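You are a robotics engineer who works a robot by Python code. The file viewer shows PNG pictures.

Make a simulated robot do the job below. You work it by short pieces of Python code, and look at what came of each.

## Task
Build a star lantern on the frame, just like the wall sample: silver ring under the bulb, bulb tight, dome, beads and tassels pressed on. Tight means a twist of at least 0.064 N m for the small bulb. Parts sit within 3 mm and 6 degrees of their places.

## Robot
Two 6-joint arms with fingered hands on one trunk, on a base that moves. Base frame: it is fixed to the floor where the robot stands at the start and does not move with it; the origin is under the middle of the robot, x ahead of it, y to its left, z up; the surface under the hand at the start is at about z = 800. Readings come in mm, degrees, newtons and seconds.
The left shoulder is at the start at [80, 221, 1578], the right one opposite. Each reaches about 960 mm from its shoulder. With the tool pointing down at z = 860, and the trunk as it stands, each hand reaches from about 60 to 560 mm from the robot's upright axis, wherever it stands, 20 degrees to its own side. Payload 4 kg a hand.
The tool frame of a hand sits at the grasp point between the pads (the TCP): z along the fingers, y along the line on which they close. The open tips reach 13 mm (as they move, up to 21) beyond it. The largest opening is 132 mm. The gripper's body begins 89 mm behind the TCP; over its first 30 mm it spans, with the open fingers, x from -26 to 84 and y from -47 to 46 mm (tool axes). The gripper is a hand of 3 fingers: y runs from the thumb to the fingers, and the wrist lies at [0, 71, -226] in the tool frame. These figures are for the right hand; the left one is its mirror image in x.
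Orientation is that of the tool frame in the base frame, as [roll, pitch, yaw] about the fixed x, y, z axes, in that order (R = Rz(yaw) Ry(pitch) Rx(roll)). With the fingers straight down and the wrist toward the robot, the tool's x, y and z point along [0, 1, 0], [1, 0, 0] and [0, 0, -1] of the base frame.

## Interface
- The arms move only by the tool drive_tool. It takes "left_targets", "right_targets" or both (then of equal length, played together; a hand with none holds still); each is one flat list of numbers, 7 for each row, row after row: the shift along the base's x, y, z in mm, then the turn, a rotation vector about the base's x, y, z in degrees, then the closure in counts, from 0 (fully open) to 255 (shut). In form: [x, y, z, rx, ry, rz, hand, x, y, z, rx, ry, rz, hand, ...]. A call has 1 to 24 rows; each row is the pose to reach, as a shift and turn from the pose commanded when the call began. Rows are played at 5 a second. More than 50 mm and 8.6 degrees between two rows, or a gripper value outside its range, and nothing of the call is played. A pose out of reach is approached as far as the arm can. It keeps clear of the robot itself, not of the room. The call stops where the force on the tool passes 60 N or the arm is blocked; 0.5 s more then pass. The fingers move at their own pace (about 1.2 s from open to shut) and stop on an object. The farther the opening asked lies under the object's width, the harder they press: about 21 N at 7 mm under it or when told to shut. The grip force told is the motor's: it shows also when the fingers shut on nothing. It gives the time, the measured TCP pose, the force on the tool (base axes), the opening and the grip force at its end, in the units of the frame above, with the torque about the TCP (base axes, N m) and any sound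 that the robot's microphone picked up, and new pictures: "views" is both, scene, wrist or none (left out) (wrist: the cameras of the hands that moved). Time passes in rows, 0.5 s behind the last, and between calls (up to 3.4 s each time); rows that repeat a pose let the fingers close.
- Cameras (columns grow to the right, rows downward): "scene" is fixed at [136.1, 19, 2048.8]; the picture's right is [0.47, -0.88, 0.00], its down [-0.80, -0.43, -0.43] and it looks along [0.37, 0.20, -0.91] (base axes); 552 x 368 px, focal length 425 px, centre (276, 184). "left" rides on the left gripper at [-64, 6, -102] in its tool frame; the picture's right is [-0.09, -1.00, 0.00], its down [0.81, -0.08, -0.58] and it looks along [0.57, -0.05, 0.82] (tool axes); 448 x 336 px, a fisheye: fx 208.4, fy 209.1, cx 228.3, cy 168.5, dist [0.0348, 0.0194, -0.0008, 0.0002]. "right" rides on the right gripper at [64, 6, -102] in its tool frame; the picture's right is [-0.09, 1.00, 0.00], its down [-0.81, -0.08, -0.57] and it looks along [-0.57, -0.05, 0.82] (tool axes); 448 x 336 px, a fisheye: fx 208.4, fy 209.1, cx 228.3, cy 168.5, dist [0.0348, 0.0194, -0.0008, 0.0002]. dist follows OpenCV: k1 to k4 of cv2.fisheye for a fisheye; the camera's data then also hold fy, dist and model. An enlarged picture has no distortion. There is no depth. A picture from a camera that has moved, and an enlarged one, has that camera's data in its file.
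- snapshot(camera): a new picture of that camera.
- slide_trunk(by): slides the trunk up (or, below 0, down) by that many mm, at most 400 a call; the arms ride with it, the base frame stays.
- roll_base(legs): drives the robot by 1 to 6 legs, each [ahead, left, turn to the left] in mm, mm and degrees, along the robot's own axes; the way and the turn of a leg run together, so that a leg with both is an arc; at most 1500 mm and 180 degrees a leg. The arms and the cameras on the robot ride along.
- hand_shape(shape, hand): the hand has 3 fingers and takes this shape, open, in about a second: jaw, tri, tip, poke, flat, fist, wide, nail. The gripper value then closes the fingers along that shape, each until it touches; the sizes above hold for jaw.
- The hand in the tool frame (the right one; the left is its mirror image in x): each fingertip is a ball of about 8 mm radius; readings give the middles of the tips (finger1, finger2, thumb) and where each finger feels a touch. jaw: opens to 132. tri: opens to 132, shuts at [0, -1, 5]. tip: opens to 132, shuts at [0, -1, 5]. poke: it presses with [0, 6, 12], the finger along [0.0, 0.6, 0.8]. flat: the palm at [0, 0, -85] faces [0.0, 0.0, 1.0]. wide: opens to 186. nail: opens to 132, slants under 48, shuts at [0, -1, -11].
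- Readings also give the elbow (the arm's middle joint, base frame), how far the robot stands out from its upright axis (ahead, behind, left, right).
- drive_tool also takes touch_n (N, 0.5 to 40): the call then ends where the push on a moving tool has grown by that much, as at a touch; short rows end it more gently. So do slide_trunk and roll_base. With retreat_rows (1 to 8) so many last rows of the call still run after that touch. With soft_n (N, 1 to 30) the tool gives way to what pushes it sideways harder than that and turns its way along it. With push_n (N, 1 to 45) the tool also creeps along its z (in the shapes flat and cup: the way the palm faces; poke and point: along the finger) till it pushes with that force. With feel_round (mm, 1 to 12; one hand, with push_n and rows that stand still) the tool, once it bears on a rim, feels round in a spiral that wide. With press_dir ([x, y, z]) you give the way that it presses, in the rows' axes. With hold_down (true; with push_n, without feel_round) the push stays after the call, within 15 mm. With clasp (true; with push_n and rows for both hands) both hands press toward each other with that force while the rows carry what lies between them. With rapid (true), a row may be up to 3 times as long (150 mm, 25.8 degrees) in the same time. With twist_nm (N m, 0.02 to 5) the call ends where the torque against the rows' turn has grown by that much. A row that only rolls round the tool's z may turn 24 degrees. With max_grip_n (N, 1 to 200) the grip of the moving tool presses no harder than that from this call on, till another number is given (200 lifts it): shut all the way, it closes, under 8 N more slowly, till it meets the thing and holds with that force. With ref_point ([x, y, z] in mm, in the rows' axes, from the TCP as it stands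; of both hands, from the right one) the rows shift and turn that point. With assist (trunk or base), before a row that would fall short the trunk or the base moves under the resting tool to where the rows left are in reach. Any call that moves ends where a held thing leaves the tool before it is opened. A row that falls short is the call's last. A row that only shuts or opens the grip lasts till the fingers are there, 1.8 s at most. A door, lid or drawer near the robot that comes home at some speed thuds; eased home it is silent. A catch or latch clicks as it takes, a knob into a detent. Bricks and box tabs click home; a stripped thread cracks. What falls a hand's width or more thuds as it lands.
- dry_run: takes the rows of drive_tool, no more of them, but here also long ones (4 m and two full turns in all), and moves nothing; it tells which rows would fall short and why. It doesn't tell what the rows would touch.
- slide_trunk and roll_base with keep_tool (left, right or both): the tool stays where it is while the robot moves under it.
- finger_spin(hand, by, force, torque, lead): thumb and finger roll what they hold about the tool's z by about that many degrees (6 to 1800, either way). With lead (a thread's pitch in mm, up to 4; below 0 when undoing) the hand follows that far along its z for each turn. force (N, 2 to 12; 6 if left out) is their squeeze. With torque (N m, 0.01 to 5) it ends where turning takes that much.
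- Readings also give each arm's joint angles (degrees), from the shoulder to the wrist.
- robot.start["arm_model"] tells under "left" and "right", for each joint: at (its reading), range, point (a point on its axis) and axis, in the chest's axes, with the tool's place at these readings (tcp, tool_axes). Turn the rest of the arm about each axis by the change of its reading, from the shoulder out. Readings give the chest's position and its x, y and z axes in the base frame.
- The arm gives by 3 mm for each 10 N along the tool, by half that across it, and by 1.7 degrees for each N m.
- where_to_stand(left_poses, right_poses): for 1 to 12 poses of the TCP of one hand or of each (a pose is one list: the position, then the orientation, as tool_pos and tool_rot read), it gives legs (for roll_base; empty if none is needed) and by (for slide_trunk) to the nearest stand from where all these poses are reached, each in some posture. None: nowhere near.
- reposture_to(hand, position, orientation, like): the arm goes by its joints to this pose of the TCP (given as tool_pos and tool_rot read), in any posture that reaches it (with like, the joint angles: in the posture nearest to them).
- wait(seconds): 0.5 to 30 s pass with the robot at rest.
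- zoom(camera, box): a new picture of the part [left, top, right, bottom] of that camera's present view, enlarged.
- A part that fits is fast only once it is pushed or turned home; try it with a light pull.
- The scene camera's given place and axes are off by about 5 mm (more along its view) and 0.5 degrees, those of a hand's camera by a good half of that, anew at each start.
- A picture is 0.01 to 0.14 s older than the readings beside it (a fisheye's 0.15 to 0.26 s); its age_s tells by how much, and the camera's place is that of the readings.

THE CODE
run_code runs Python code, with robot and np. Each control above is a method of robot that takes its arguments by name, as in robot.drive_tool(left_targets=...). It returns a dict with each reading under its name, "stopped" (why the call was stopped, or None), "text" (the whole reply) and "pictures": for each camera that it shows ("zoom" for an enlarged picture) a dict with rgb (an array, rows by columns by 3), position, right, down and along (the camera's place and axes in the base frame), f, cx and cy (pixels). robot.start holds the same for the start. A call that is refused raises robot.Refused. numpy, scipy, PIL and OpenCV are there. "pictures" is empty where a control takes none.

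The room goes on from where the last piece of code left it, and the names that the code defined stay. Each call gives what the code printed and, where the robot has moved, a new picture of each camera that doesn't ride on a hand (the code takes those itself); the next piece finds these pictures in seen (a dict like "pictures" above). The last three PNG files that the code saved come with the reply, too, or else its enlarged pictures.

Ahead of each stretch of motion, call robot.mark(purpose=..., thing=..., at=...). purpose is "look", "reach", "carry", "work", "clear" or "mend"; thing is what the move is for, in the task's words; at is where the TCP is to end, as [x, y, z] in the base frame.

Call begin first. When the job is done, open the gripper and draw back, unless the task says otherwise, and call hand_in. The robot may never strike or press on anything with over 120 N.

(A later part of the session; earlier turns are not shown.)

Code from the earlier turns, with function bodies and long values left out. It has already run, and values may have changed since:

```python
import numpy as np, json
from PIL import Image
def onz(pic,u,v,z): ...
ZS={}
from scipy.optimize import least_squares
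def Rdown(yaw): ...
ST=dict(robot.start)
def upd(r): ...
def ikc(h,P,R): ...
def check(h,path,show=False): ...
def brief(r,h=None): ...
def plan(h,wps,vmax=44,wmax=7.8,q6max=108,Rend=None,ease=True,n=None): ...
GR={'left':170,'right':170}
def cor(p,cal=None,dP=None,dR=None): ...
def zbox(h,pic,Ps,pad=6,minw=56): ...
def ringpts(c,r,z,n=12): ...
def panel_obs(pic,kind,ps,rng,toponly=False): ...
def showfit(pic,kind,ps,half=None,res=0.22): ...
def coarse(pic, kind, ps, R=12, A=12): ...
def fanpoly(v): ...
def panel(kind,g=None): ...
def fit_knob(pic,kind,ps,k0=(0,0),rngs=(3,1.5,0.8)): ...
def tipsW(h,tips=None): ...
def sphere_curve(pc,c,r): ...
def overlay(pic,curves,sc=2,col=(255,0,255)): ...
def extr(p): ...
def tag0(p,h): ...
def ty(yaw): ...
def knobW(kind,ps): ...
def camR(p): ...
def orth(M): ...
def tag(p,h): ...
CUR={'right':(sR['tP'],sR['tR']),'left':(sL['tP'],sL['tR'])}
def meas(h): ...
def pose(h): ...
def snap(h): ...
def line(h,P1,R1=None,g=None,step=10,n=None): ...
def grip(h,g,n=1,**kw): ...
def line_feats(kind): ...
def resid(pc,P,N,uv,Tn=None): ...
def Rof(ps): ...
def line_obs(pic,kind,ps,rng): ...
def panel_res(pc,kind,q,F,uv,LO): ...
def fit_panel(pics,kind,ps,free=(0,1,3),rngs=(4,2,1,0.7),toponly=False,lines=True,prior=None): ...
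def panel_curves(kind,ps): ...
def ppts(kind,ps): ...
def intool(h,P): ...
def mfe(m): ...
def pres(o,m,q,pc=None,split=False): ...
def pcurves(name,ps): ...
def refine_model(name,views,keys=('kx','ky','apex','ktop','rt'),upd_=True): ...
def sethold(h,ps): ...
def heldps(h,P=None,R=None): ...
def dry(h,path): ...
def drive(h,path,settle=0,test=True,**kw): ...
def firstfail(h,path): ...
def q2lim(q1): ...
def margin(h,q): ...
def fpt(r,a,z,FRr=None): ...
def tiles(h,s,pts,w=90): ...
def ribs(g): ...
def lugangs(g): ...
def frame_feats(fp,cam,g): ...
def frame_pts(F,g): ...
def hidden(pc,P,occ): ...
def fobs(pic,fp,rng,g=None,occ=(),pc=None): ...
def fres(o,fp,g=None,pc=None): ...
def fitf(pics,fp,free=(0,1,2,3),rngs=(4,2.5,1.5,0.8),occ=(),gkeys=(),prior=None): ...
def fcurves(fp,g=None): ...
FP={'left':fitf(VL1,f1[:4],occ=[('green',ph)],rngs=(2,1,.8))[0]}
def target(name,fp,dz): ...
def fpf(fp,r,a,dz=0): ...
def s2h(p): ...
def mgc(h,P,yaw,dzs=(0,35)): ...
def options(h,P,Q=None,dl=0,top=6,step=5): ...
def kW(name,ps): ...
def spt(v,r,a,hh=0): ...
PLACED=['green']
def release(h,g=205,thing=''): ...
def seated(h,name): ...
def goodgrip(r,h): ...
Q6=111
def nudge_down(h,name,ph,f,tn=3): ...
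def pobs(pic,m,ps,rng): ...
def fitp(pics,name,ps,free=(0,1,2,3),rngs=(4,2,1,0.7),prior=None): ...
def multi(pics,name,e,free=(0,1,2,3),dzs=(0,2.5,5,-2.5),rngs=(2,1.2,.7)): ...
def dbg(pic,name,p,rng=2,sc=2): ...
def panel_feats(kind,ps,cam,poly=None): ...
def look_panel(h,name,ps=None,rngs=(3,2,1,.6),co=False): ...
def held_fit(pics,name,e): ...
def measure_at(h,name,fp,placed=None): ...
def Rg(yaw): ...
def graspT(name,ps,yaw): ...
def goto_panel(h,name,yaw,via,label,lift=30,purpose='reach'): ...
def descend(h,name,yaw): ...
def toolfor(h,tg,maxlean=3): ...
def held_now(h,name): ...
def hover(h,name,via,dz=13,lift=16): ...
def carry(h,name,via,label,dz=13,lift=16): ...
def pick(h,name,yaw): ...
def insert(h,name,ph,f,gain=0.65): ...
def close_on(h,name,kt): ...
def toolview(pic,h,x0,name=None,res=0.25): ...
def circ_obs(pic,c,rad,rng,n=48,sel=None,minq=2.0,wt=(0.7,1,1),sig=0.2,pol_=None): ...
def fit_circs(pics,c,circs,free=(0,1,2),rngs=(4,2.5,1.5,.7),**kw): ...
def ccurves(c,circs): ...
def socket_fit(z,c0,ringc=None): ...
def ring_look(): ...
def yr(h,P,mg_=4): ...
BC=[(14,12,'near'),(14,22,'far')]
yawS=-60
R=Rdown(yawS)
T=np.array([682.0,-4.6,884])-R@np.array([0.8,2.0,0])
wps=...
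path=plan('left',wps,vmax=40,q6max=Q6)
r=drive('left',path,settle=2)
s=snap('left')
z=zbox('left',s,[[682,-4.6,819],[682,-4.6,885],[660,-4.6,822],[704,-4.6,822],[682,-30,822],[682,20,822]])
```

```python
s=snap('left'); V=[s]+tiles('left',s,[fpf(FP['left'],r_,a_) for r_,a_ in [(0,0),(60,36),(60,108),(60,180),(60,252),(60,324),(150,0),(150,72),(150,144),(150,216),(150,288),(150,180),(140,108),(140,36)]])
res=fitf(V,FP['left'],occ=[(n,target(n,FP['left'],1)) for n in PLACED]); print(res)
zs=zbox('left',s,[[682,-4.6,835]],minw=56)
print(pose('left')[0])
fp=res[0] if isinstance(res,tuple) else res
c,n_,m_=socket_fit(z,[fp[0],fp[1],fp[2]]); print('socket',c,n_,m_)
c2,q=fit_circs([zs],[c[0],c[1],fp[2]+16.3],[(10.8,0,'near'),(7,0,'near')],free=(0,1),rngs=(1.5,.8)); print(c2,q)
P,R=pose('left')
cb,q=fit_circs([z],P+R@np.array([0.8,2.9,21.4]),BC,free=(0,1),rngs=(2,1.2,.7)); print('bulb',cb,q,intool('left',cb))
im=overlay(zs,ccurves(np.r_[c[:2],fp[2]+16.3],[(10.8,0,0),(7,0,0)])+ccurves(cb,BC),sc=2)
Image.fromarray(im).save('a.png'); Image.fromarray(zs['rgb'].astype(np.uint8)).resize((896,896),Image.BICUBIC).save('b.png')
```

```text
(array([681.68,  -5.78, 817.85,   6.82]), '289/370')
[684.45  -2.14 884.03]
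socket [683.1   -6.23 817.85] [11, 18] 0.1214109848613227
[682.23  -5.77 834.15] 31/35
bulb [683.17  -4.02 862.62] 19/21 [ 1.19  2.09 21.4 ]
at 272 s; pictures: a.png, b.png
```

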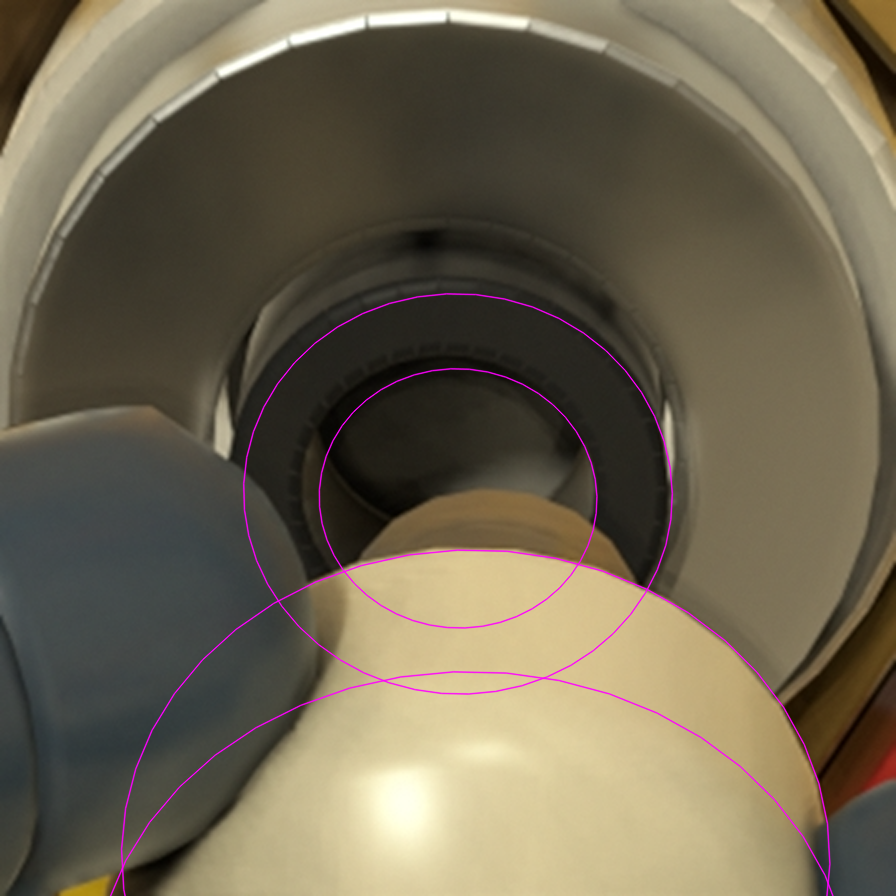

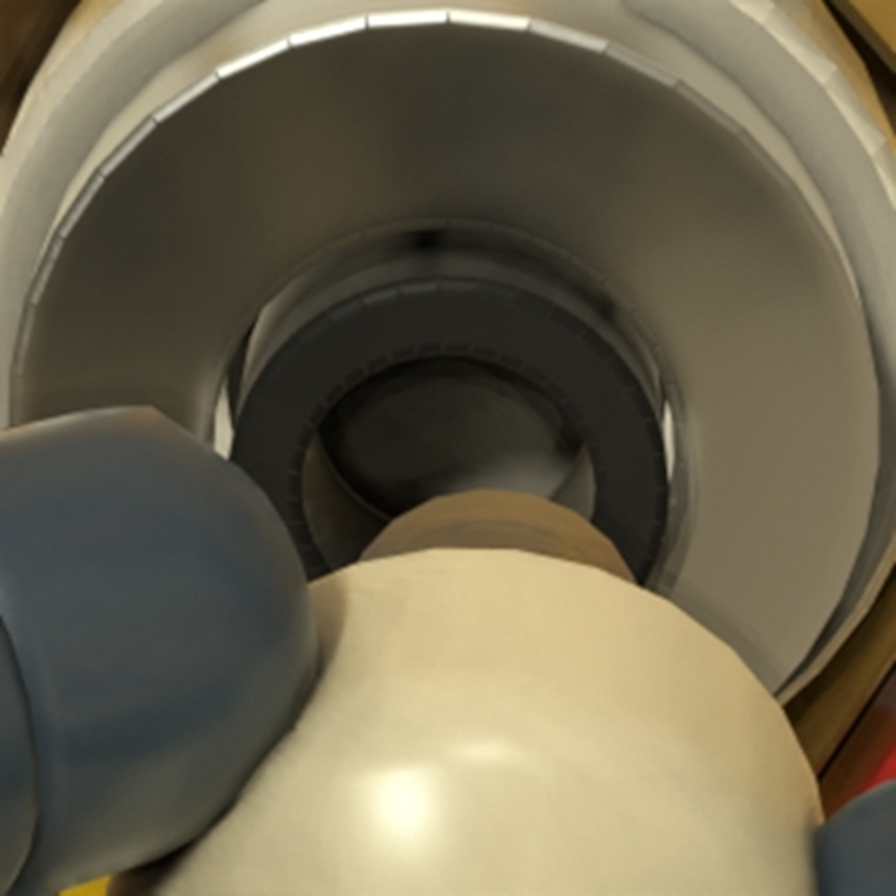

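```python
pc=cor(zs)
def cfit(pts,z,pc=pc,sc=2,r=None):
    Q=np.array([onz(pc,u/sc,v/sc,z) for u,v in pts])[:,:2]
    f=lambda v:np.linalg.norm(Q-v[:2],axis=1)-(v[2] if r is None else r)
    c0=Q.mean(0)+(Q.mean(0)-pc['position'][:2])/np.linalg.norm(Q.mean(0)-pc['position'][:2])*4
    s=least_squares(f,np.r_[c0,7]); return s.x,np.abs(s.fun).max()
bore=[(303,490),(318,430),(370,376),(448,355),(520,372),(578,425),(594,490),(590,520),(310,535),(325,572)]
outer=[(232,462),(265,375),(340,305),(448,279),(560,308),(635,380),(668,480),(660,550)]
base=[(362,557),(385,525),(420,502),(455,492),(485,490),(520,493),(560,505),(598,530),(620,555)]
for zz in (833,834.2,835.5): print(zz,'bore',cfit(bore,zz),'outer',cfit(outer,zz))
for zz in (848,850,852,854): 
    v,e=cfit(base,zz); print(zz,'base',v,e,intool('left',[v[0],v[1],zz]), cfit(base,zz,r=6.5)[0])
```

```text
833 bore (array([682.77,  -6.69,   7.45]), np.float64(0.1960818170391878)) outer (array([682.75,  -6.47,  11.1 ]), np.float64(0.08039874969803762))
834.2 bore (array([682.5 ,  -6.25,   7.39]), np.float64(0.19451935761524553)) outer (array([682.47,  -6.03,  11.01]), np.float64(0.07975809738399242))
835.5 bore (array([682.2 ,  -5.77,   7.33]), np.float64(0.1928266924996187)) outer (array([682.17,  -5.56,  10.91]), np.float64(0.07906405678802919))
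848 base [684.72  -5.57   7.08] 0.09982971008846953 [ 3.44  1.55 36.  ] [684.32  -5.     7.  ]
850 base [684.18  -4.77   6.98] 0.09835723357510506 [ 2.45  1.62 34.01] [683.85  -4.3    7.  ]
852 base [683.64  -3.97   6.88] 0.09688471045036096 [ 1.47  1.68 32.02] [683.38  -3.6    7.  ]
854 base [683.09  -3.16   6.77] 0.09541223578031754 [ 0.48  1.75 30.03] [682.91  -2.9    7.  ]
at 272 s; pictures: none, as the robot has not moved
```

```python
P,R=pose('left'); fpS=np.array([682.4,-6.0,817.85,6.82])
robot.mark(purpose='carry',thing='bulb',at=[683.4,-4,860])
r=drive('left',line('left',[P[0]-0.9,P[1]-1.6,870.5],Rdown(yawS),step=7),settle=3); brief(r,'left')
s=snap('left'); z=zbox('left',s,[[682,-4.6,819],[682,-4.6,872],[660,-4.6,822],[704,-4.6,822],[682,-30,822],[682,20,822]])
zs=zbox('left',s,[[682.4,-6,836]],minw=56)
P,R=pose('left'); print(P)
cb,q=fit_circs([z],P+R@np.array([1.0,2.4,21.4]),BC,free=(0,1),rngs=(2,1.2,.7)); print('bulb',cb,q,intool('left',cb))
Image.fromarray(z['rgb'].astype(np.uint8)).resize((896,896),Image.BICUBIC).save('a.png'); Image.fromarray(zs['rgb'].astype(np.uint8)).resize((896,896),Image.BICUBIC).save('b.png')
```

```text
left pos [683.4, -2.4, 869.8] rot [-180.0, -0.2, -60.0] F [0.3, 0.0, 1.3] T [0.0, 0.0, -0.02] w 19.4 gf 8.4
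  | left_mean force: [0.13, -0.22, -0.63]
  | left_touch: [[-8.4, 11.7, 5.5], [7.6, 13.5, 4.7], [0.0, -12.3, 5.4]]
  | right_mean force: [0.3, -0.33, 0.15]
  | left joints allow a turn about the tool's z of: [70.0, -30.0]
[682.86  -3.11 870.27]
bulb [681.57  -5.05 848.87] 19/20 [ 0.95  2.1  21.4 ]
at 273 s; pictures: scene, a.png, b.png
```

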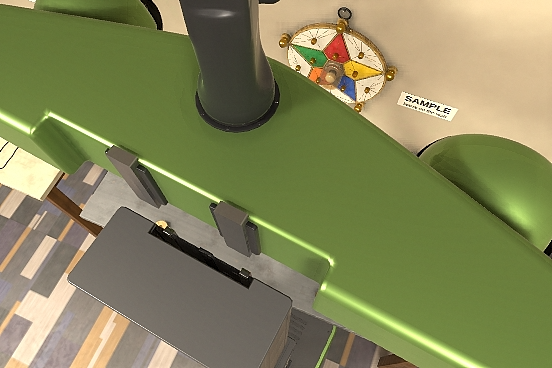

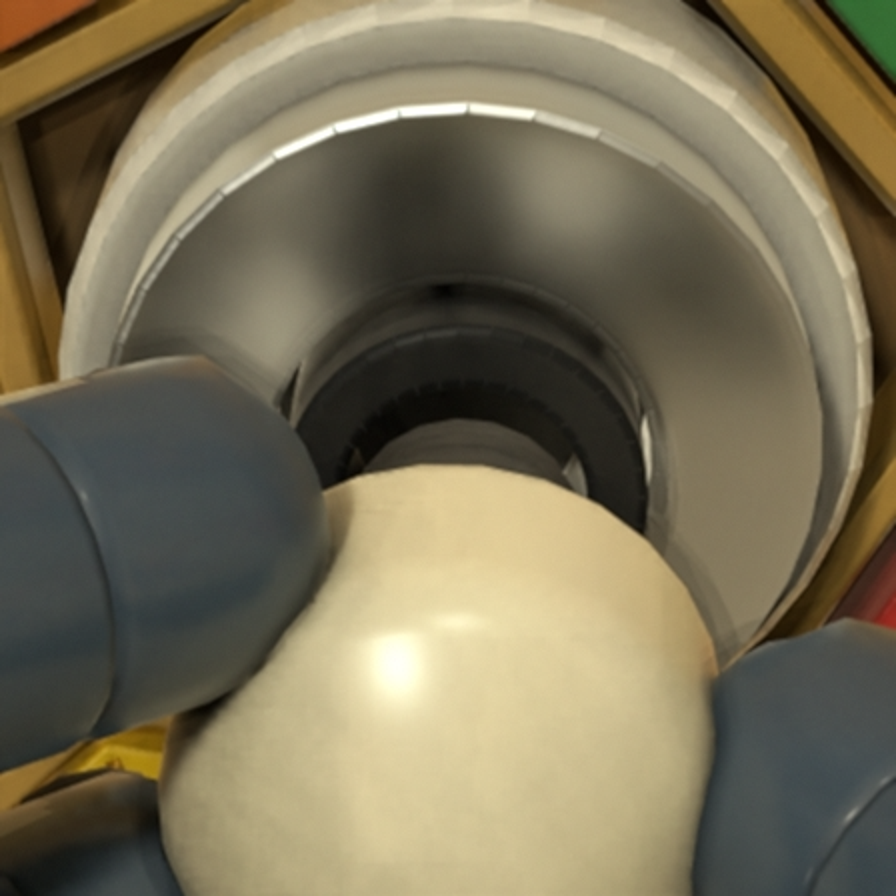

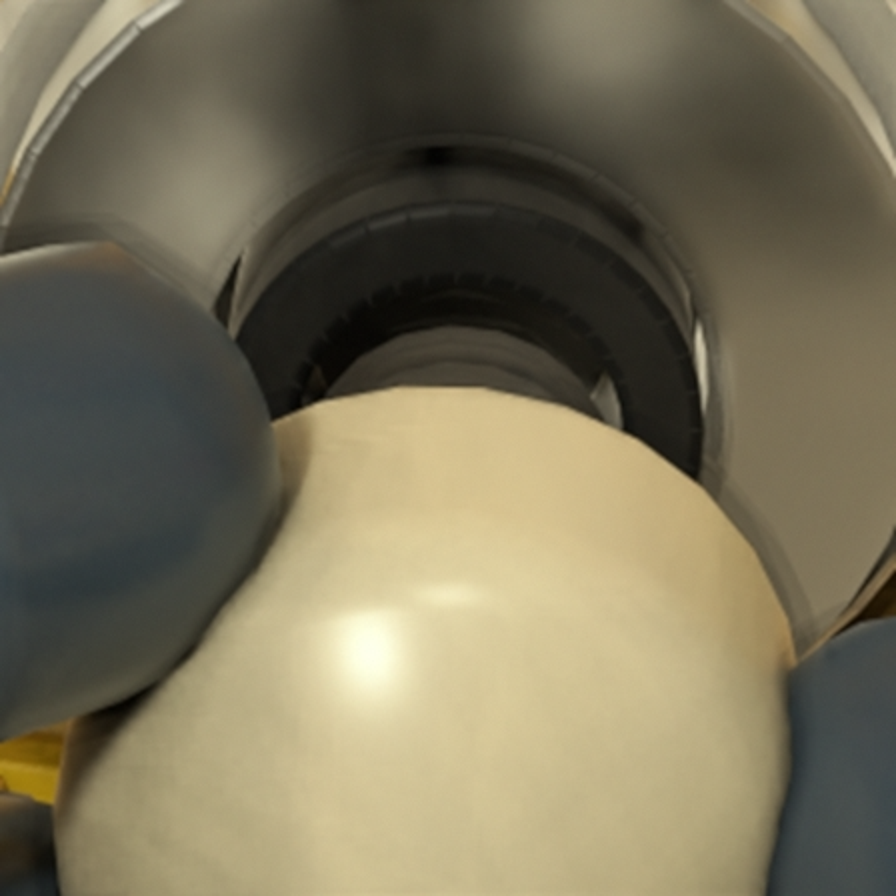

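```python
pc=cor(zs)
outer=[(240,333),(275,280),(335,232),(400,208),(460,202),(540,212),(610,250),(665,310),(696,390),(700,460)]
base=[(326,398),(350,368),(385,343),(425,329),(460,326),(500,332),(545,352),(580,382),(600,415)]
for zz in (833,834.2,835.5): print(zz,'outer',cfit(outer,zz,pc=pc))
for zz in (836,838,840): 
    v,e=cfit(base,zz,pc=pc); print(zz,'base',v,e,intool('left',[v[0],v[1],zz]))
```

```text
833 outer (array([682.61,  -5.77,  11.08]), np.float64(0.11812559261655231))
834.2 outer (array([682.28,  -5.29,  10.99]), np.float64(0.11708333148195216))
835.5 outer (array([681.93,  -4.77,  10.88]), np.float64(0.11595421319988475))
836 base [682.76  -6.06   6.83] 0.03076078284773942 [ 2.37  1.57 34.28]
838 base [682.21  -5.23   6.73] 0.030298225056617056 [ 1.38  1.64 32.27]
840 base [681.65  -4.4    6.63] 0.029835667493265383 [ 0.39  1.7  30.27]
at 273 s; pictures: none, as the robot has not moved
```

```python
P,R=pose('left')
robot.mark(purpose='carry',thing='bulb',at=[P[0],P[1],858])
r=drive('left',line('left',[P[0],P[1],854],R,step=2),touch_n=3); brief(r,'left')
r=upd(robot.wait(seconds=0.5)); brief(r,'left')
s=snap('left'); z=zbox('left',s,[[682,-4.6,819],[682,-4.6,868],[660,-4.6,822],[704,-4.6,822],[682,-30,822],[682,20,822]])
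P,R=pose('left'); print(P)
cb,q=fit_circs([z],P+R@np.array([1.0,2.1,21.4]),BC,free=(0,1),rngs=(2,1.2,.7)); print('bulb',cb,q,intool('left',cb))
Image.fromarray(z['rgb'].astype(np.uint8)).resize((896,896),Image.BICUBIC).save('a.png')
```

```text
left pos [682.4, -2.4, 864.8] rot [179.9, -0.2, -60.0] F [-1.6, 1.5, 1.4] T [-0.01, 0.02, -0.02] w 19.5 gf 8.0
STOPPED: stopped in row 5 (left hand): the force on the tool changed by as much as was asked; the commanded pose now lies on the row's line, as far along as the tool got
  | left_touch: [[-7.9, 10.4, 4.5], [7.1, 12.3, 4.6], [-0.1, -12.3, 5.1]]
  | left joints allow a turn about the tool's z of: [70.0, -30.0]
  | stopped in row 5 (left hand): the force on the tool changed by as much as was asked; the commanded pose now lies on the row's line, as far along as the tool got
left pos [682.4, -2.4, 864.9] rot [-180.0, -0.2, -60.0] F [-2.6, 1.3, -0.8] T [-0.02, 0.04, 0.02] w 19.5 gf 7.9
  | left_mean force: [-1.61, 0.53, -0.15]
  | left_touch: [[-7.9, 11.1, 5.1], [8.1, 11.7, 4.9], [0.5, -12.1, 5.6]]
  | right_mean force: [0.12, 0.18, 0.25]
[681.78  -2.09 866.7 ]
bulb [680.39  -3.92 845.3 ] 15/21 [ 0.79  2.09 21.4 ]
at 275 s; pictures: scene, a.png
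```

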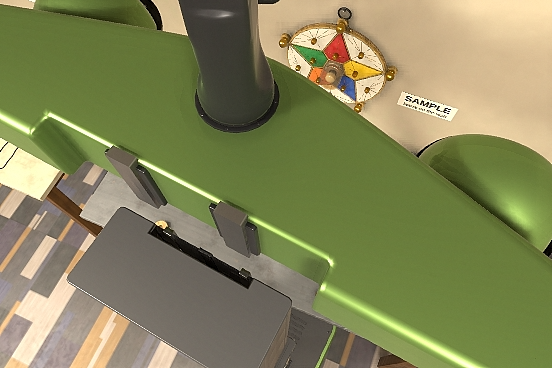

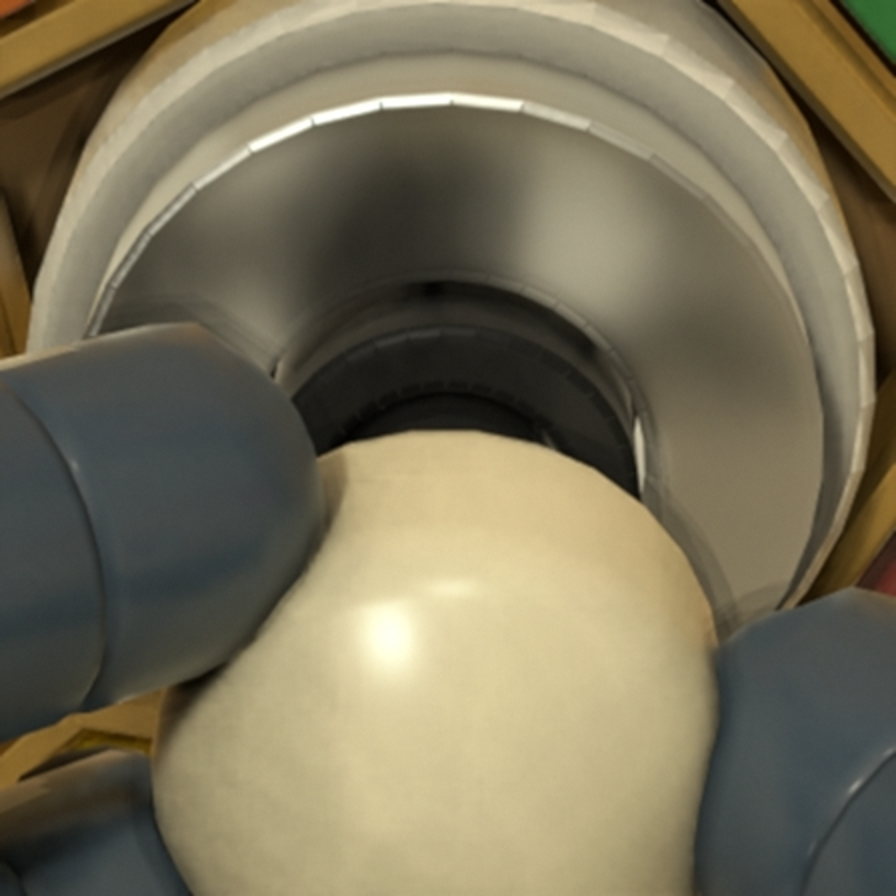

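```python
P,R=meas('left'); CUR['left']=(P,R)
robot.mark(purpose='work',thing='bulb',at=[P[0],P[1],862])
ax=R@np.array([0.8,2.0,0])
rws=[0,0,0,0,0,0,255]*2
for a in (6,14,22,30,38,46,52,52): rws+=[0,0,0,0,0,-a,255]
r=upd(robot.drive_tool(left_targets=rws,push_n=3,ref_point=ax.tolist())); brief(r,'left')
s=snap('left'); P,R=pose('left'); print(P)
z=zbox('left',s,[[682,-4.6,819],[682,-4.6,868],[660,-4.6,822],[704,-4.6,822],[682,-30,822],[682,20,822]])
Image.fromarray(z['rgb'].astype(np.uint8)).resize((896,896),Image.BICUBIC).save('a.png')
```

```text
left pos [685.1, -3.2, 864.6] rot [179.9, 0.2, -111.8] F [0.6, 4.7, 2.5] T [0.02, 0.0, 0.02] w 19.6 gf 8.7
  | left_touch: [[-8.4, 10.4, 5.4], [8.1, 13.2, 5.0], [0.2, -12.6, 5.2]]
  | left joints allow a turn about the tool's z of: [20.0, -80.0]
[683.77  -6.01 866.08]
at 278 s; pictures: scene, a.png
```

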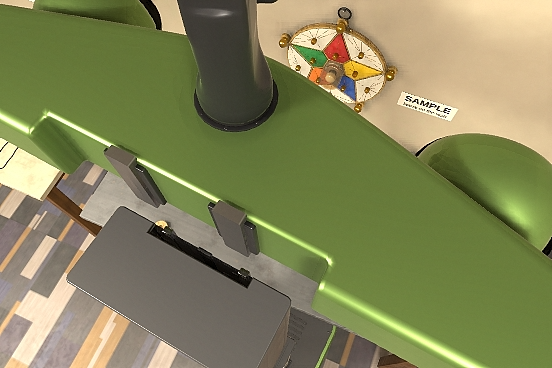

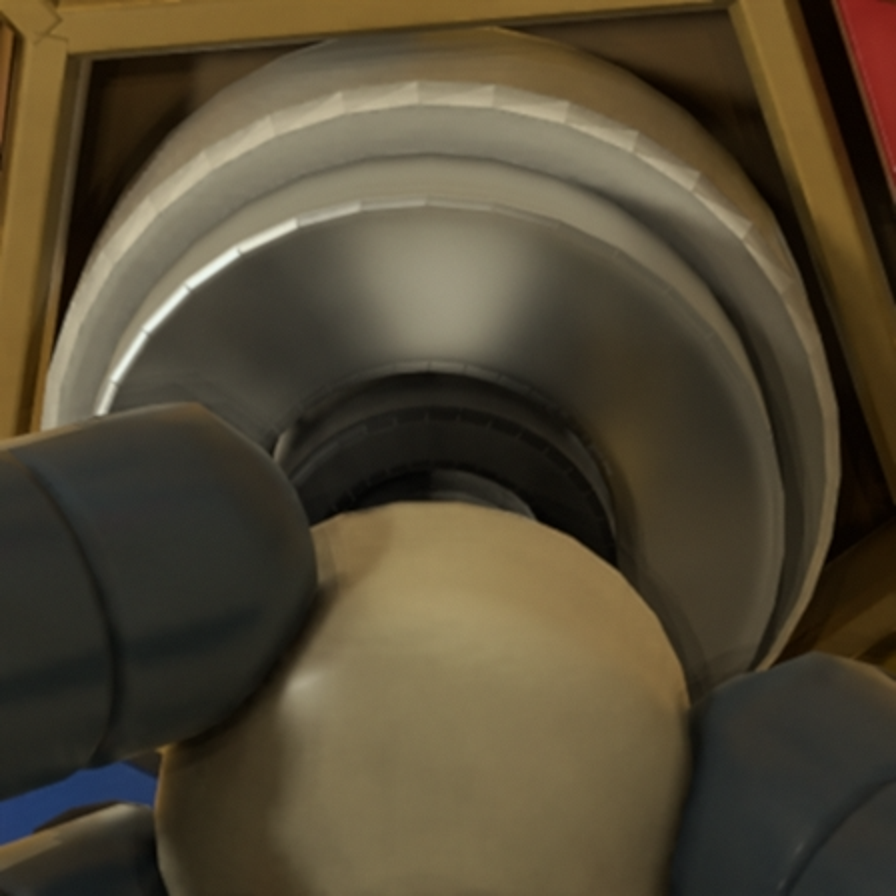

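```python
r=upd(robot.drive_tool(left_targets=[0.1,0.6,1.8,0,0,0,255]*3)); brief(r,'left')
s=snap('left'); P,R=pose('left'); print(P)
z2=zbox('left',s,[[682,-4.6,819],[682,-4.6,868],[660,-4.6,822],[704,-4.6,822],[682,-30,822],[682,20,822]])
Image.fromarray(z2['rgb'].astype(np.uint8)).resize((896,896),Image.BICUBIC).save('a.png')
```

```text
left pos [685.1, -2.8, 864.9] rot [179.8, 0.0, -111.8] F [0.0, -0.2, -0.4] T [0.02, -0.02, 0.01] w 19.6 gf 8.4
  | left_mean force: [-0.09, 0.5, -0.1]
  | left_touch: [[-7.9, 11.3, 5.7], [8.5, 13.2, 4.6], [-0.1, -12.2, 4.7]]
  | right_mean force: [-0.09, -0.16, -0.19]
  | left joints allow a turn about the tool's z of: [20.0, -80.0]
[684.43  -4.31 865.47]
at 279 s; pictures: scene, a.png
```

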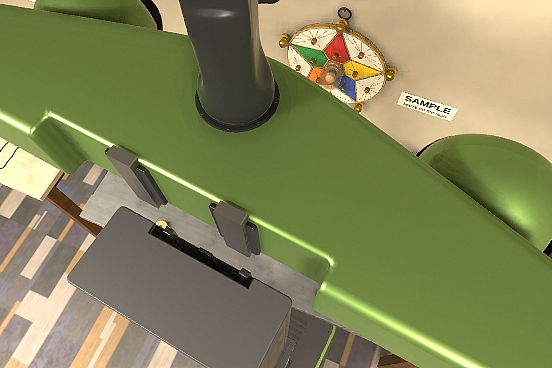

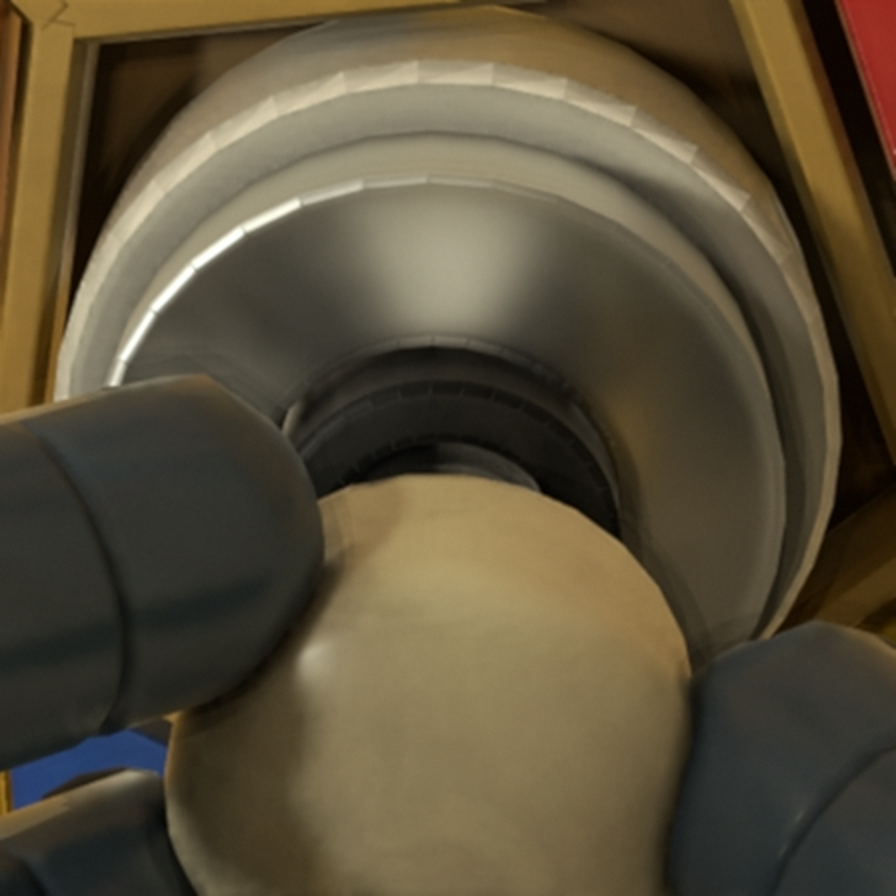

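```python
r=upd(robot.drive_tool(left_targets=[0,0,1.8,0,0,0,255]*3)); brief(r,'left')
s=snap('left'); P,R=pose('left'); print(P)
z3=zbox('left',s,[[682,-4.6,819],[682,-4.6,868],[660,-4.6,822],[704,-4.6,822],[682,-30,822],[682,20,822]])
Image.fromarray(z3['rgb'].astype(np.uint8)).resize((896,896),Image.BICUBIC).save('a.png')
```

```text
left pos [683.5, -3.1, 865.8] rot [179.7, 0.0, -111.7] F [-0.8, -1.6, -3.5] T [0.01, 0.01, -0.01] w 19.5 gf 8.1
  | left_mean force: [-1.24, -0.58, -2.81]
  | left_touch: [[-8.4, 11.0, 5.0], [7.7, 13.3, 5.5], [0.0, -10.8, 5.4]]
  | right_mean force: [-0.1, -0.22, -0.08]
  | left joints allow a turn about the tool's z of: [20.0, -80.0]
[684.69  -4.25 865.84]
at 279 s; pictures: scene, a.png
```

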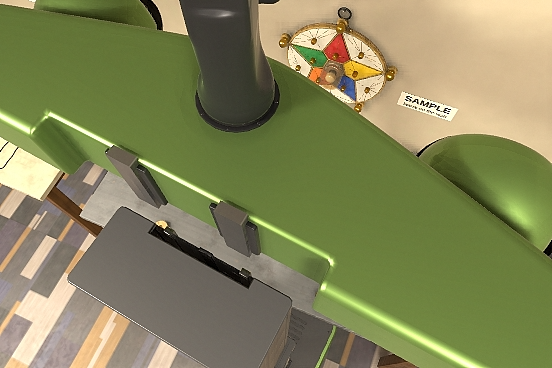

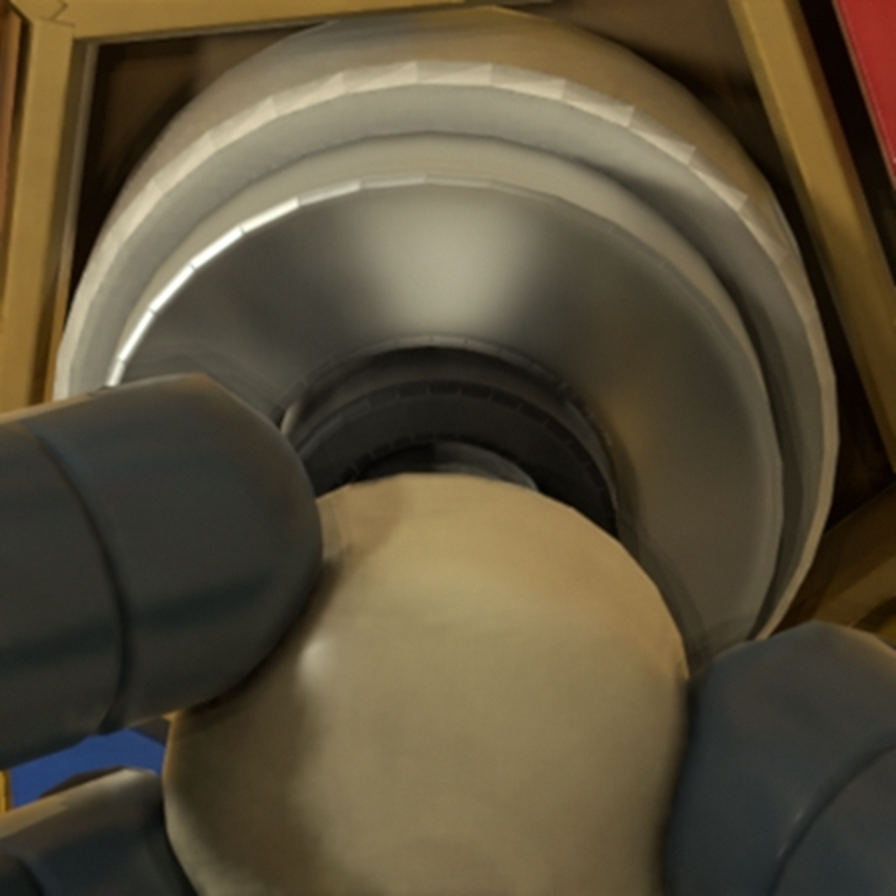

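```python
robot.mark(purpose='work',thing='bulb',at=[684,-3.5,858])
r=upd(robot.finger_spin(hand='left',by=720,force=8,torque=0.09,lead=2.8)); brief(r,'left'); print(r['t'])
s=snap('left'); P,R=pose('left'); print(P)
z=zbox('left',s,[[682,-4.6,819],[682,-4.6,868],[660,-4.6,822],[704,-4.6,822],[682,-30,822],[682,20,822]])
Image.fromarray(z['rgb'].astype(np.uint8)).resize((896,896),Image.BICUBIC).save('a.png')
```

```text
left pos [683.4, -5.3, 860.0] rot [179.3, 0.2, -111.9] F [0.7, 0.0, 0.4] T [-0.02, -0.01, 0.04] w 28.5 gf 0.1
  | left_mean force: [-0.34, -0.33, -0.14]
  | right_mean force: [0.16, 0.3, 0.07]
  | fingers rolled: 480.0
  | strokes: 8
343.8
[682.36  -5.14 860.83]
at 344 s; pictures: scene, a.png
```

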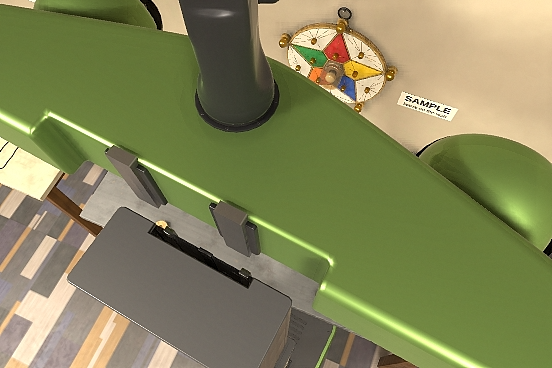

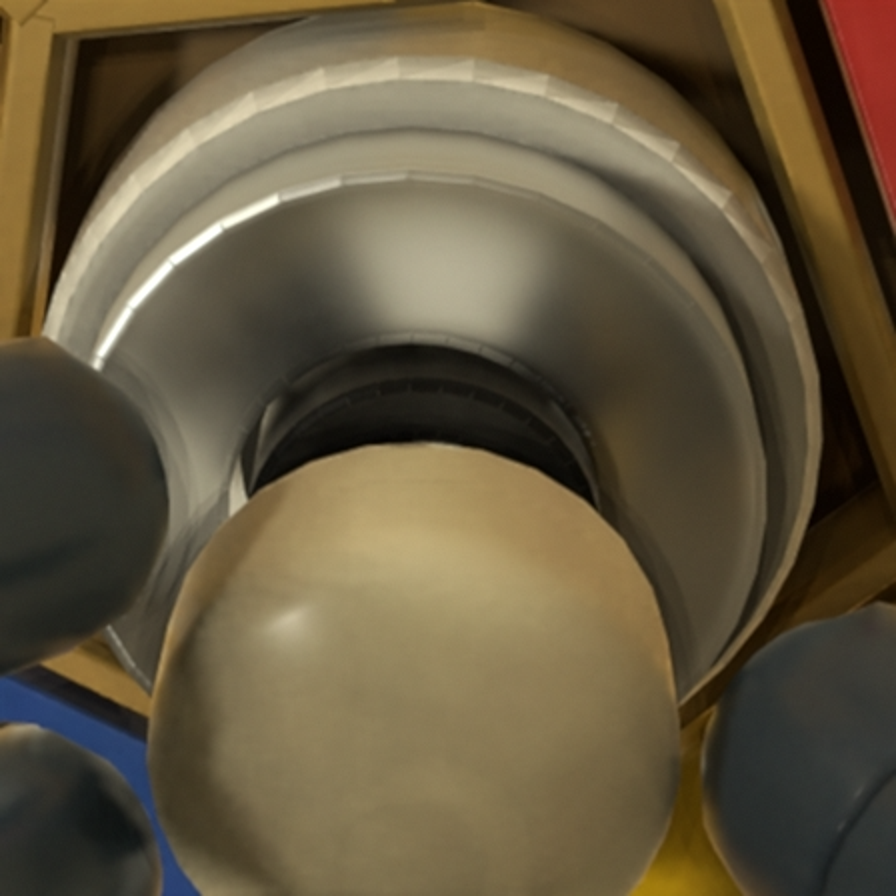

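```python
print(r['text']); print({k:v for k,v in r.items() if not k.startswith(('left_','right_')) and k not in('text','pictures')})
def bulbh(z,c0):
    # centre from the white base rim, bulb height from its band with xy fixed
    cw,q=fit_circs([z],[c0[0],c0[1],821.3],[(25.7,-0.5,'near')],free=(0,1),rngs=(2,1.2,.7))
    return cw,q
for zz in (z3,z):
    P,R=zz['tP'],zz['tR']
    cb,q=fit_circs([zz],P+R@np.array([0.5,2.1,21.4]),BC,free=(0,1),rngs=(2,1.2,.7)); print('bulb',cb,q,R.T@(cb-P))
    cs,q=fit_circs([zz],[682.4,-6,834.2],[(11,0,'near')],free=(0,1),rngs=(2,1.2,.7)); print('sock',cs,q)
    cb2,q=fit_circs([zz],[cs[0],cs[1],cb[2]],BC,free=(2,),rngs=(3,2,1.2,.7)); print('bulb on axis',cb2,q)
```

```text
t: 343.8
left_tool_pos: [683.4, -5.3, 860.0]
left_tool_rot: [179.3, 0.2, -111.9]
left_wrist_force: [0.7, 0.0, 0.4]
left_mean force: [-0.34, -0.33, -0.14]
left_ft_torque: [-0.02, -0.01, 0.04]
left_grip_width: 28.5
left_grasp_force: 0.1
left_shape: tip
left_fingertips: [[-11.4, 21.5, 4.6], [12.0, 22.7, 6.3], [-0.1, -23.5, 4.2]]
left_joint angles: [-52.9, 13.6, 0.0, 58.9, -30.1, -41.5, -131.6]
left_elbow: [430.3, 276.0, 1229.3]
right_tool_pos: [638.5, -291.0, 912.7]
right_tool_rot: [-179.8, 0.2, -25.0]
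right_wrist_force: [1.0, 0.2, -0.3]
right_mean force: [0.16, 0.3, 0.07]
right_ft_torque: [0.0, -0.02, 0.01]
right_grip_width: 83.1
right_grasp_force: 0.1
right_shape: nail
right_fingertips: [[12.4, 47.7, 5.0], [-13.0, 47.6, 5.9], [0.2, -49.9, 4.5]]
right_joint angles: [48.2, 1.2, 0.0, 83.4, 37.0, -100.7, 68.5]
right_elbow: [385.6, -101.1, 1204.8]
trunk travel left (down, up): [-835.0, 5.0]
robot x, y, heading: [273.3, 151.6, -0.2]
stands out: [475.0, 290.0, 319.0, 575.0]
chest position: [276.4, 149.5, 1583.2]
chest axes: [[1.0, -0.0024, -0.0016], [0.0024, 1.0, 0.0013], [0.0016, -0.0013, 1.0]]
fingers rolled: 480.0
strokes: 8
{'stopped': None, 't': 343.8, 'trunk travel left (down, up)': [-835.0, 5.0], 'robot x, y, heading': [273.3, 151.6, -0.2], 'stands out': [475.0, 290.0, 319.0, 575.0], 'chest position': [276.4, 149.5, 1583.2], 'chest axes': [[1.0, -0.0024, -0.0016], [0.0024, 1.0, 0.0013], [0.0016, -0.0013, 1.0]], 'fingers rolled': 480.0, 'strokes': 8}
bulb [682.35  -4.21 844.45] 16/21 [ 0.81  2.04 21.4 ]
sock [681.74  -5.25 834.2 ] 15/16
bulb on axis [681.74  -5.25 841.74] 19/21
bulb [680.77  -4.85 839.46] 31/31 [ 0.43  1.29 21.39]
sock [680.5  -5.4 834.2] 18/21
bulb on axis [680.5   -5.4  838.12] 30/32
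at 344 s; pictures: none, as the robot has not moved
```

```python
r=upd(robot.finger_spin(hand='left',by=720,force=8,torque=0.09,lead=2.6)); brief(r,'left'); print(r['t'])
s=snap('left'); P,R=pose('left'); print(P)
z=zbox('left',s,[[682,-4.6,819],[682,-4.6,868],[660,-4.6,822],[704,-4.6,822],[682,-30,822],[682,20,822]])
def bulbz(zz,z0):
    cs,q=fit_circs([zz],[681.5,-5.3,834.2],[(11,0,'near')],free=(0,1),rngs=(2,1.2,.7)); 
    cb2,q2=fit_circs([zz],[cs[0],cs[1],z0],BC,free=(2,),rngs=(3,2,1.2,.7)); print('sock',cs,q,'bulb on axis',cb2,q2)
bulbz(z,836)
Image.fromarray(z['rgb'].astype(np.uint8)).resize((896,896),Image.BICUBIC).save('a.png')
```

```text
left pos [682.3, -3.4, 857.5] rot [179.8, 0.0, -111.5] F [0.6, 0.3, -0.7] T [0.0, -0.03, -0.01] w 28.2 gf 0.1
  | left_mean force: [0.12, -0.83, 0.01]
  | right_mean force: [-0.11, 0.08, 0.05]
  | fingers rolled: 360.0
  | strokes: 8
406.5
[683.36  -4.22 858.36]
sock [681.11  -5.53 834.2 ] 13/16 bulb on axis [681.11  -5.53 835.36] 28/34
at 407 s; pictures: scene, a.png
```

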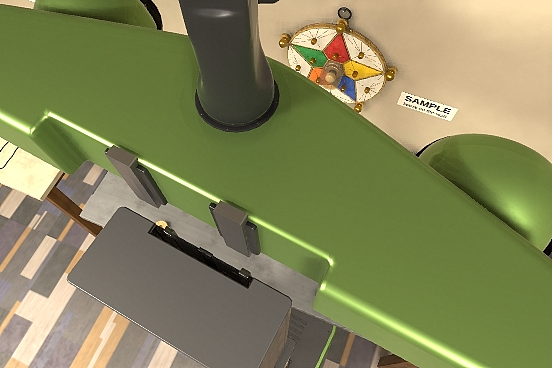

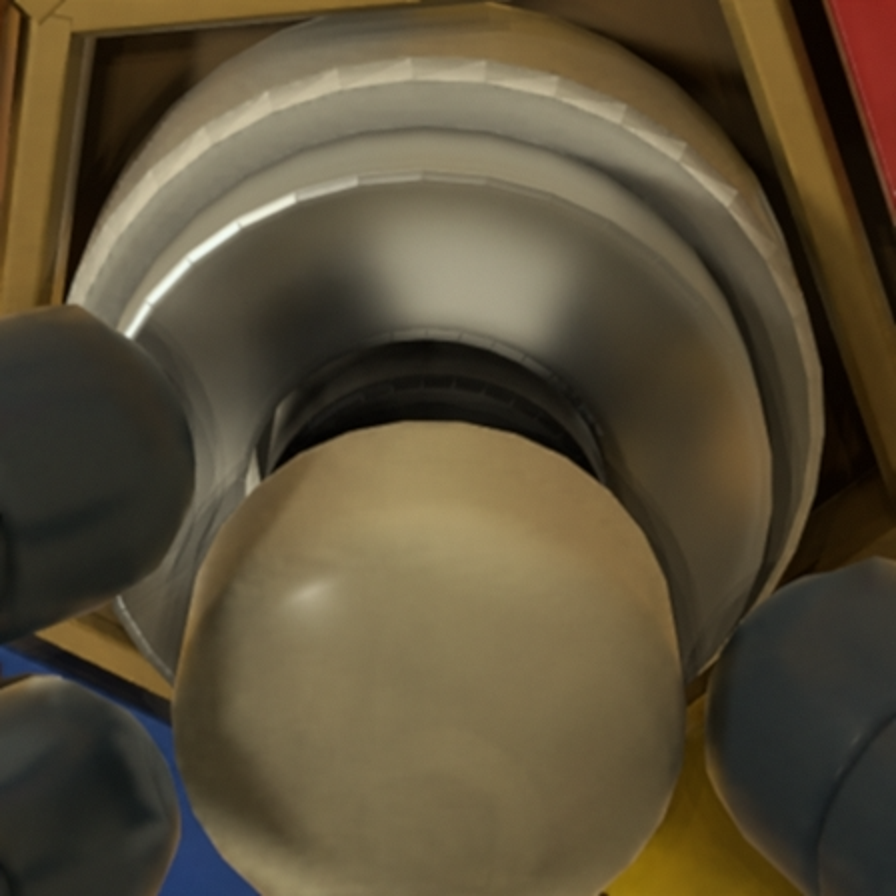

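```python
r=upd(robot.finger_spin(hand='left',by=720,force=8,torque=0.09,lead=2.7)); brief(r,'left'); print(r['t'])
s=snap('left'); P,R=pose('left'); print(P)
z=zbox('left',s,[[682,-4.6,819],[682,-4.6,868],[660,-4.6,822],[704,-4.6,822],[682,-30,822],[682,20,822]])
bulbz(z,833.5)
Image.fromarray(z['rgb'].astype(np.uint8)).resize((896,896),Image.BICUBIC).save('a.png')
```

```text
left pos [682.9, -4.5, 855.8] rot [179.7, 0.9, -113.3] F [0.5, 0.2, 0.8] T [0.01, -0.01, -0.02] w 28.1 gf 0.0
STOPPED: the twist at the wrist rose to the torque asked for
  | left_mean force: [-0.2, -0.13, 0.06]
  | right_mean force: [0.16, -0.12, -0.2]
  | fingers rolled: 187.0
  | strokes: 6
  | stopped: the twist at the wrist rose to the torque asked for
455.9
[682.18  -5.47 856.48]
sock [680.99  -3.91 834.2 ] 20/21 bulb on axis [680.99  -3.91 838.47] 18/27
at 456 s; pictures: scene, a.png
```

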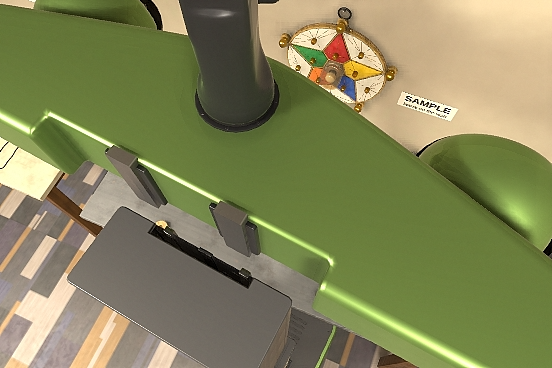

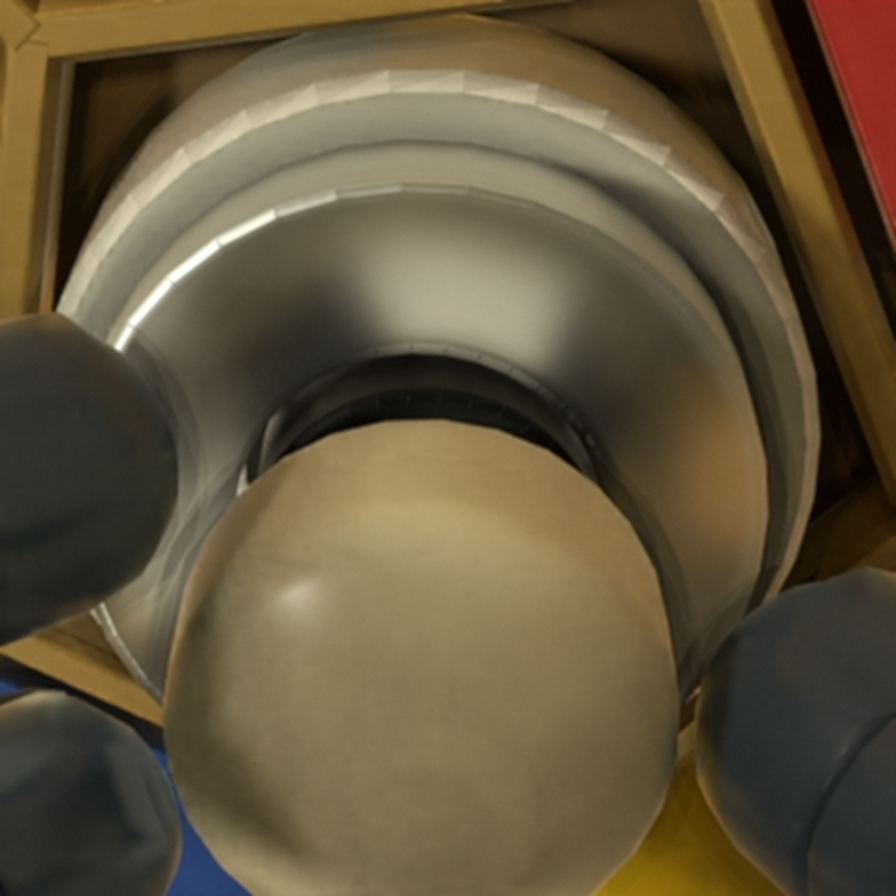

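```python
print(ST['left_grip_width']); GR['left']=255*(1-28.1/132); CUR['left']=meas('left')
for zz in (845,870,900,920): print(zz,yr('left',[498,446,zz]))
for y in (-10,10,30,50): print(y,ikc('left',np.array([498,446,900.]),Rdown(y)),ikc('left',np.array([498,446,845.]),Rdown(y)))
P,R=pose('left')
for yd in (10,30):
    wps=[(P[0],P[1],872,-112,170),(P[0]+2,P[1]+8,900,-106,140),(700,150,925,-65,90),(670,360,925,-22,70),(570,440,915,yd-10,70),(498,446,892,yd,70)]
    path=plan('left',wps,vmax=44,q6max=Q6)
    print([np.round(ikc('left',P_,R_)[:2]).tolist() for P_,R_,g in path[-10:]]); print(len(path),dry('left',path))
print(list(ZS.keys()))
```

```text
28.1
845 yaw -10..65 (q7 -84..-37)
870 yaw -10..45 (q7 -87..-51)
900 yaw -5..40 (q7 -86..-57)
920 yaw 0..40 (q7 -85..-59)
-10 [  4.04 -35.31   0.   109.31 -41.74 -68.93 -90.08] [  4.01 -31.6    0.    97.48 -44.21 -63.   -84.  ]
10 [  3.44 -31.81   0.   107.72 -39.78 -83.48 -75.92] [  3.41 -28.34   0.    95.89 -40.7  -77.11 -70.42]
30 [  5.66 -28.41   0.   105.94 -35.81 -95.46 -63.29] [  5.63 -25.14   0.    94.1  -35.63 -88.52 -58.27]
50 [   9.59  -25.41    0.    104.18  -30.23 -105.16  -50.61] [  9.57 -22.29   0.    92.32 -29.35 -97.58 -46.17]
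[[-33.0, -5.0], [-28.0, -7.0], [-23.0, -9.0], [-17.0, -11.0], [-12.0, -13.0], [-6.0, -16.0], [-2.0, -21.0], [1.0, -25.0], [3.0, -30.0], [3.0, -31.0]]
18 (True, 'every row is in reach')
[[-18.0, -11.0], [-14.0, -12.0], [-11.0, -13.0], [-8.0, -13.0], [-5.0, -15.0], [-2.0, -16.0], [0.0, -18.0], [3.0, -22.0], [5.0, -26.0], [6.0, -28.0]]
21 (True, 'every row is in reach')
['bulb', 'dome', 'green', 'yellow', 'red', 'orange', 'f1', 'f2', 'f3', 'f4', 'f5', 'ring', 'tas1', 'tas2', 'b1', 'b2', 'b3', 'b4', 'b5', 'blue']
at 456 s; pictures: scene
```

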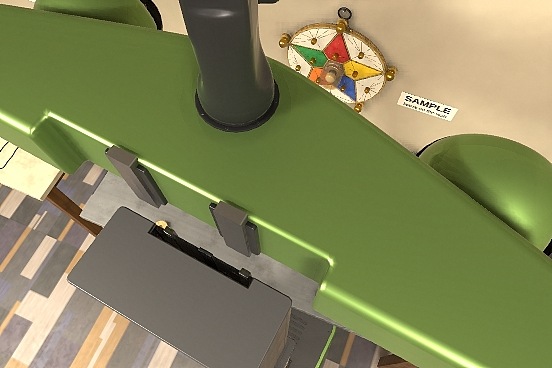

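```python
P,R=pose('left'); yd=25
wps=[(P[0],P[1],872,-113,175),(P[0]+2,P[1]+8,900,-107,140),(700,150,925,-65,90),(670,360,925,-20,70),(570,445,915,yd-12,70),(498,446,890,yd,70)]
path=plan('left',wps,vmax=44,q6max=Q6)
print(dry('left',path+[(np.array([498,446,845.]),Rdown(yd),70)]))
robot.mark(purpose='reach',thing='dome',at=[498,446,845])
r=drive('left',path,settle=2); brief(r,'left')
s=snap('left'); z=zbox('left',s,np.r_[ringpts([498,446],34,804),ringpts([498,446],34,862)])
Image.fromarray(s['rgb'].astype(np.uint8)).resize((896,672)).save('a.png'); Image.fromarray(z['rgb'].astype(np.uint8)).resize((896,896),Image.BICUBIC).save('b.png')
```

```text
(True, 'every row is in reach')
left pos [496.7, 446.3, 890.3] rot [-179.9, -0.1, 24.6] F [0.1, 0.3, -0.1] T [0.0, 0.0, 0.05] w 97.0 gf 0.0
  | left_mean force: [-0.05, 0.07, -0.35]
  | right_mean force: [0.39, -0.01, 0.08]
  | left joints allow a turn about the tool's z of: [60.0, -60.0]
at 460 s; pictures: scene, a.png, b.png
```

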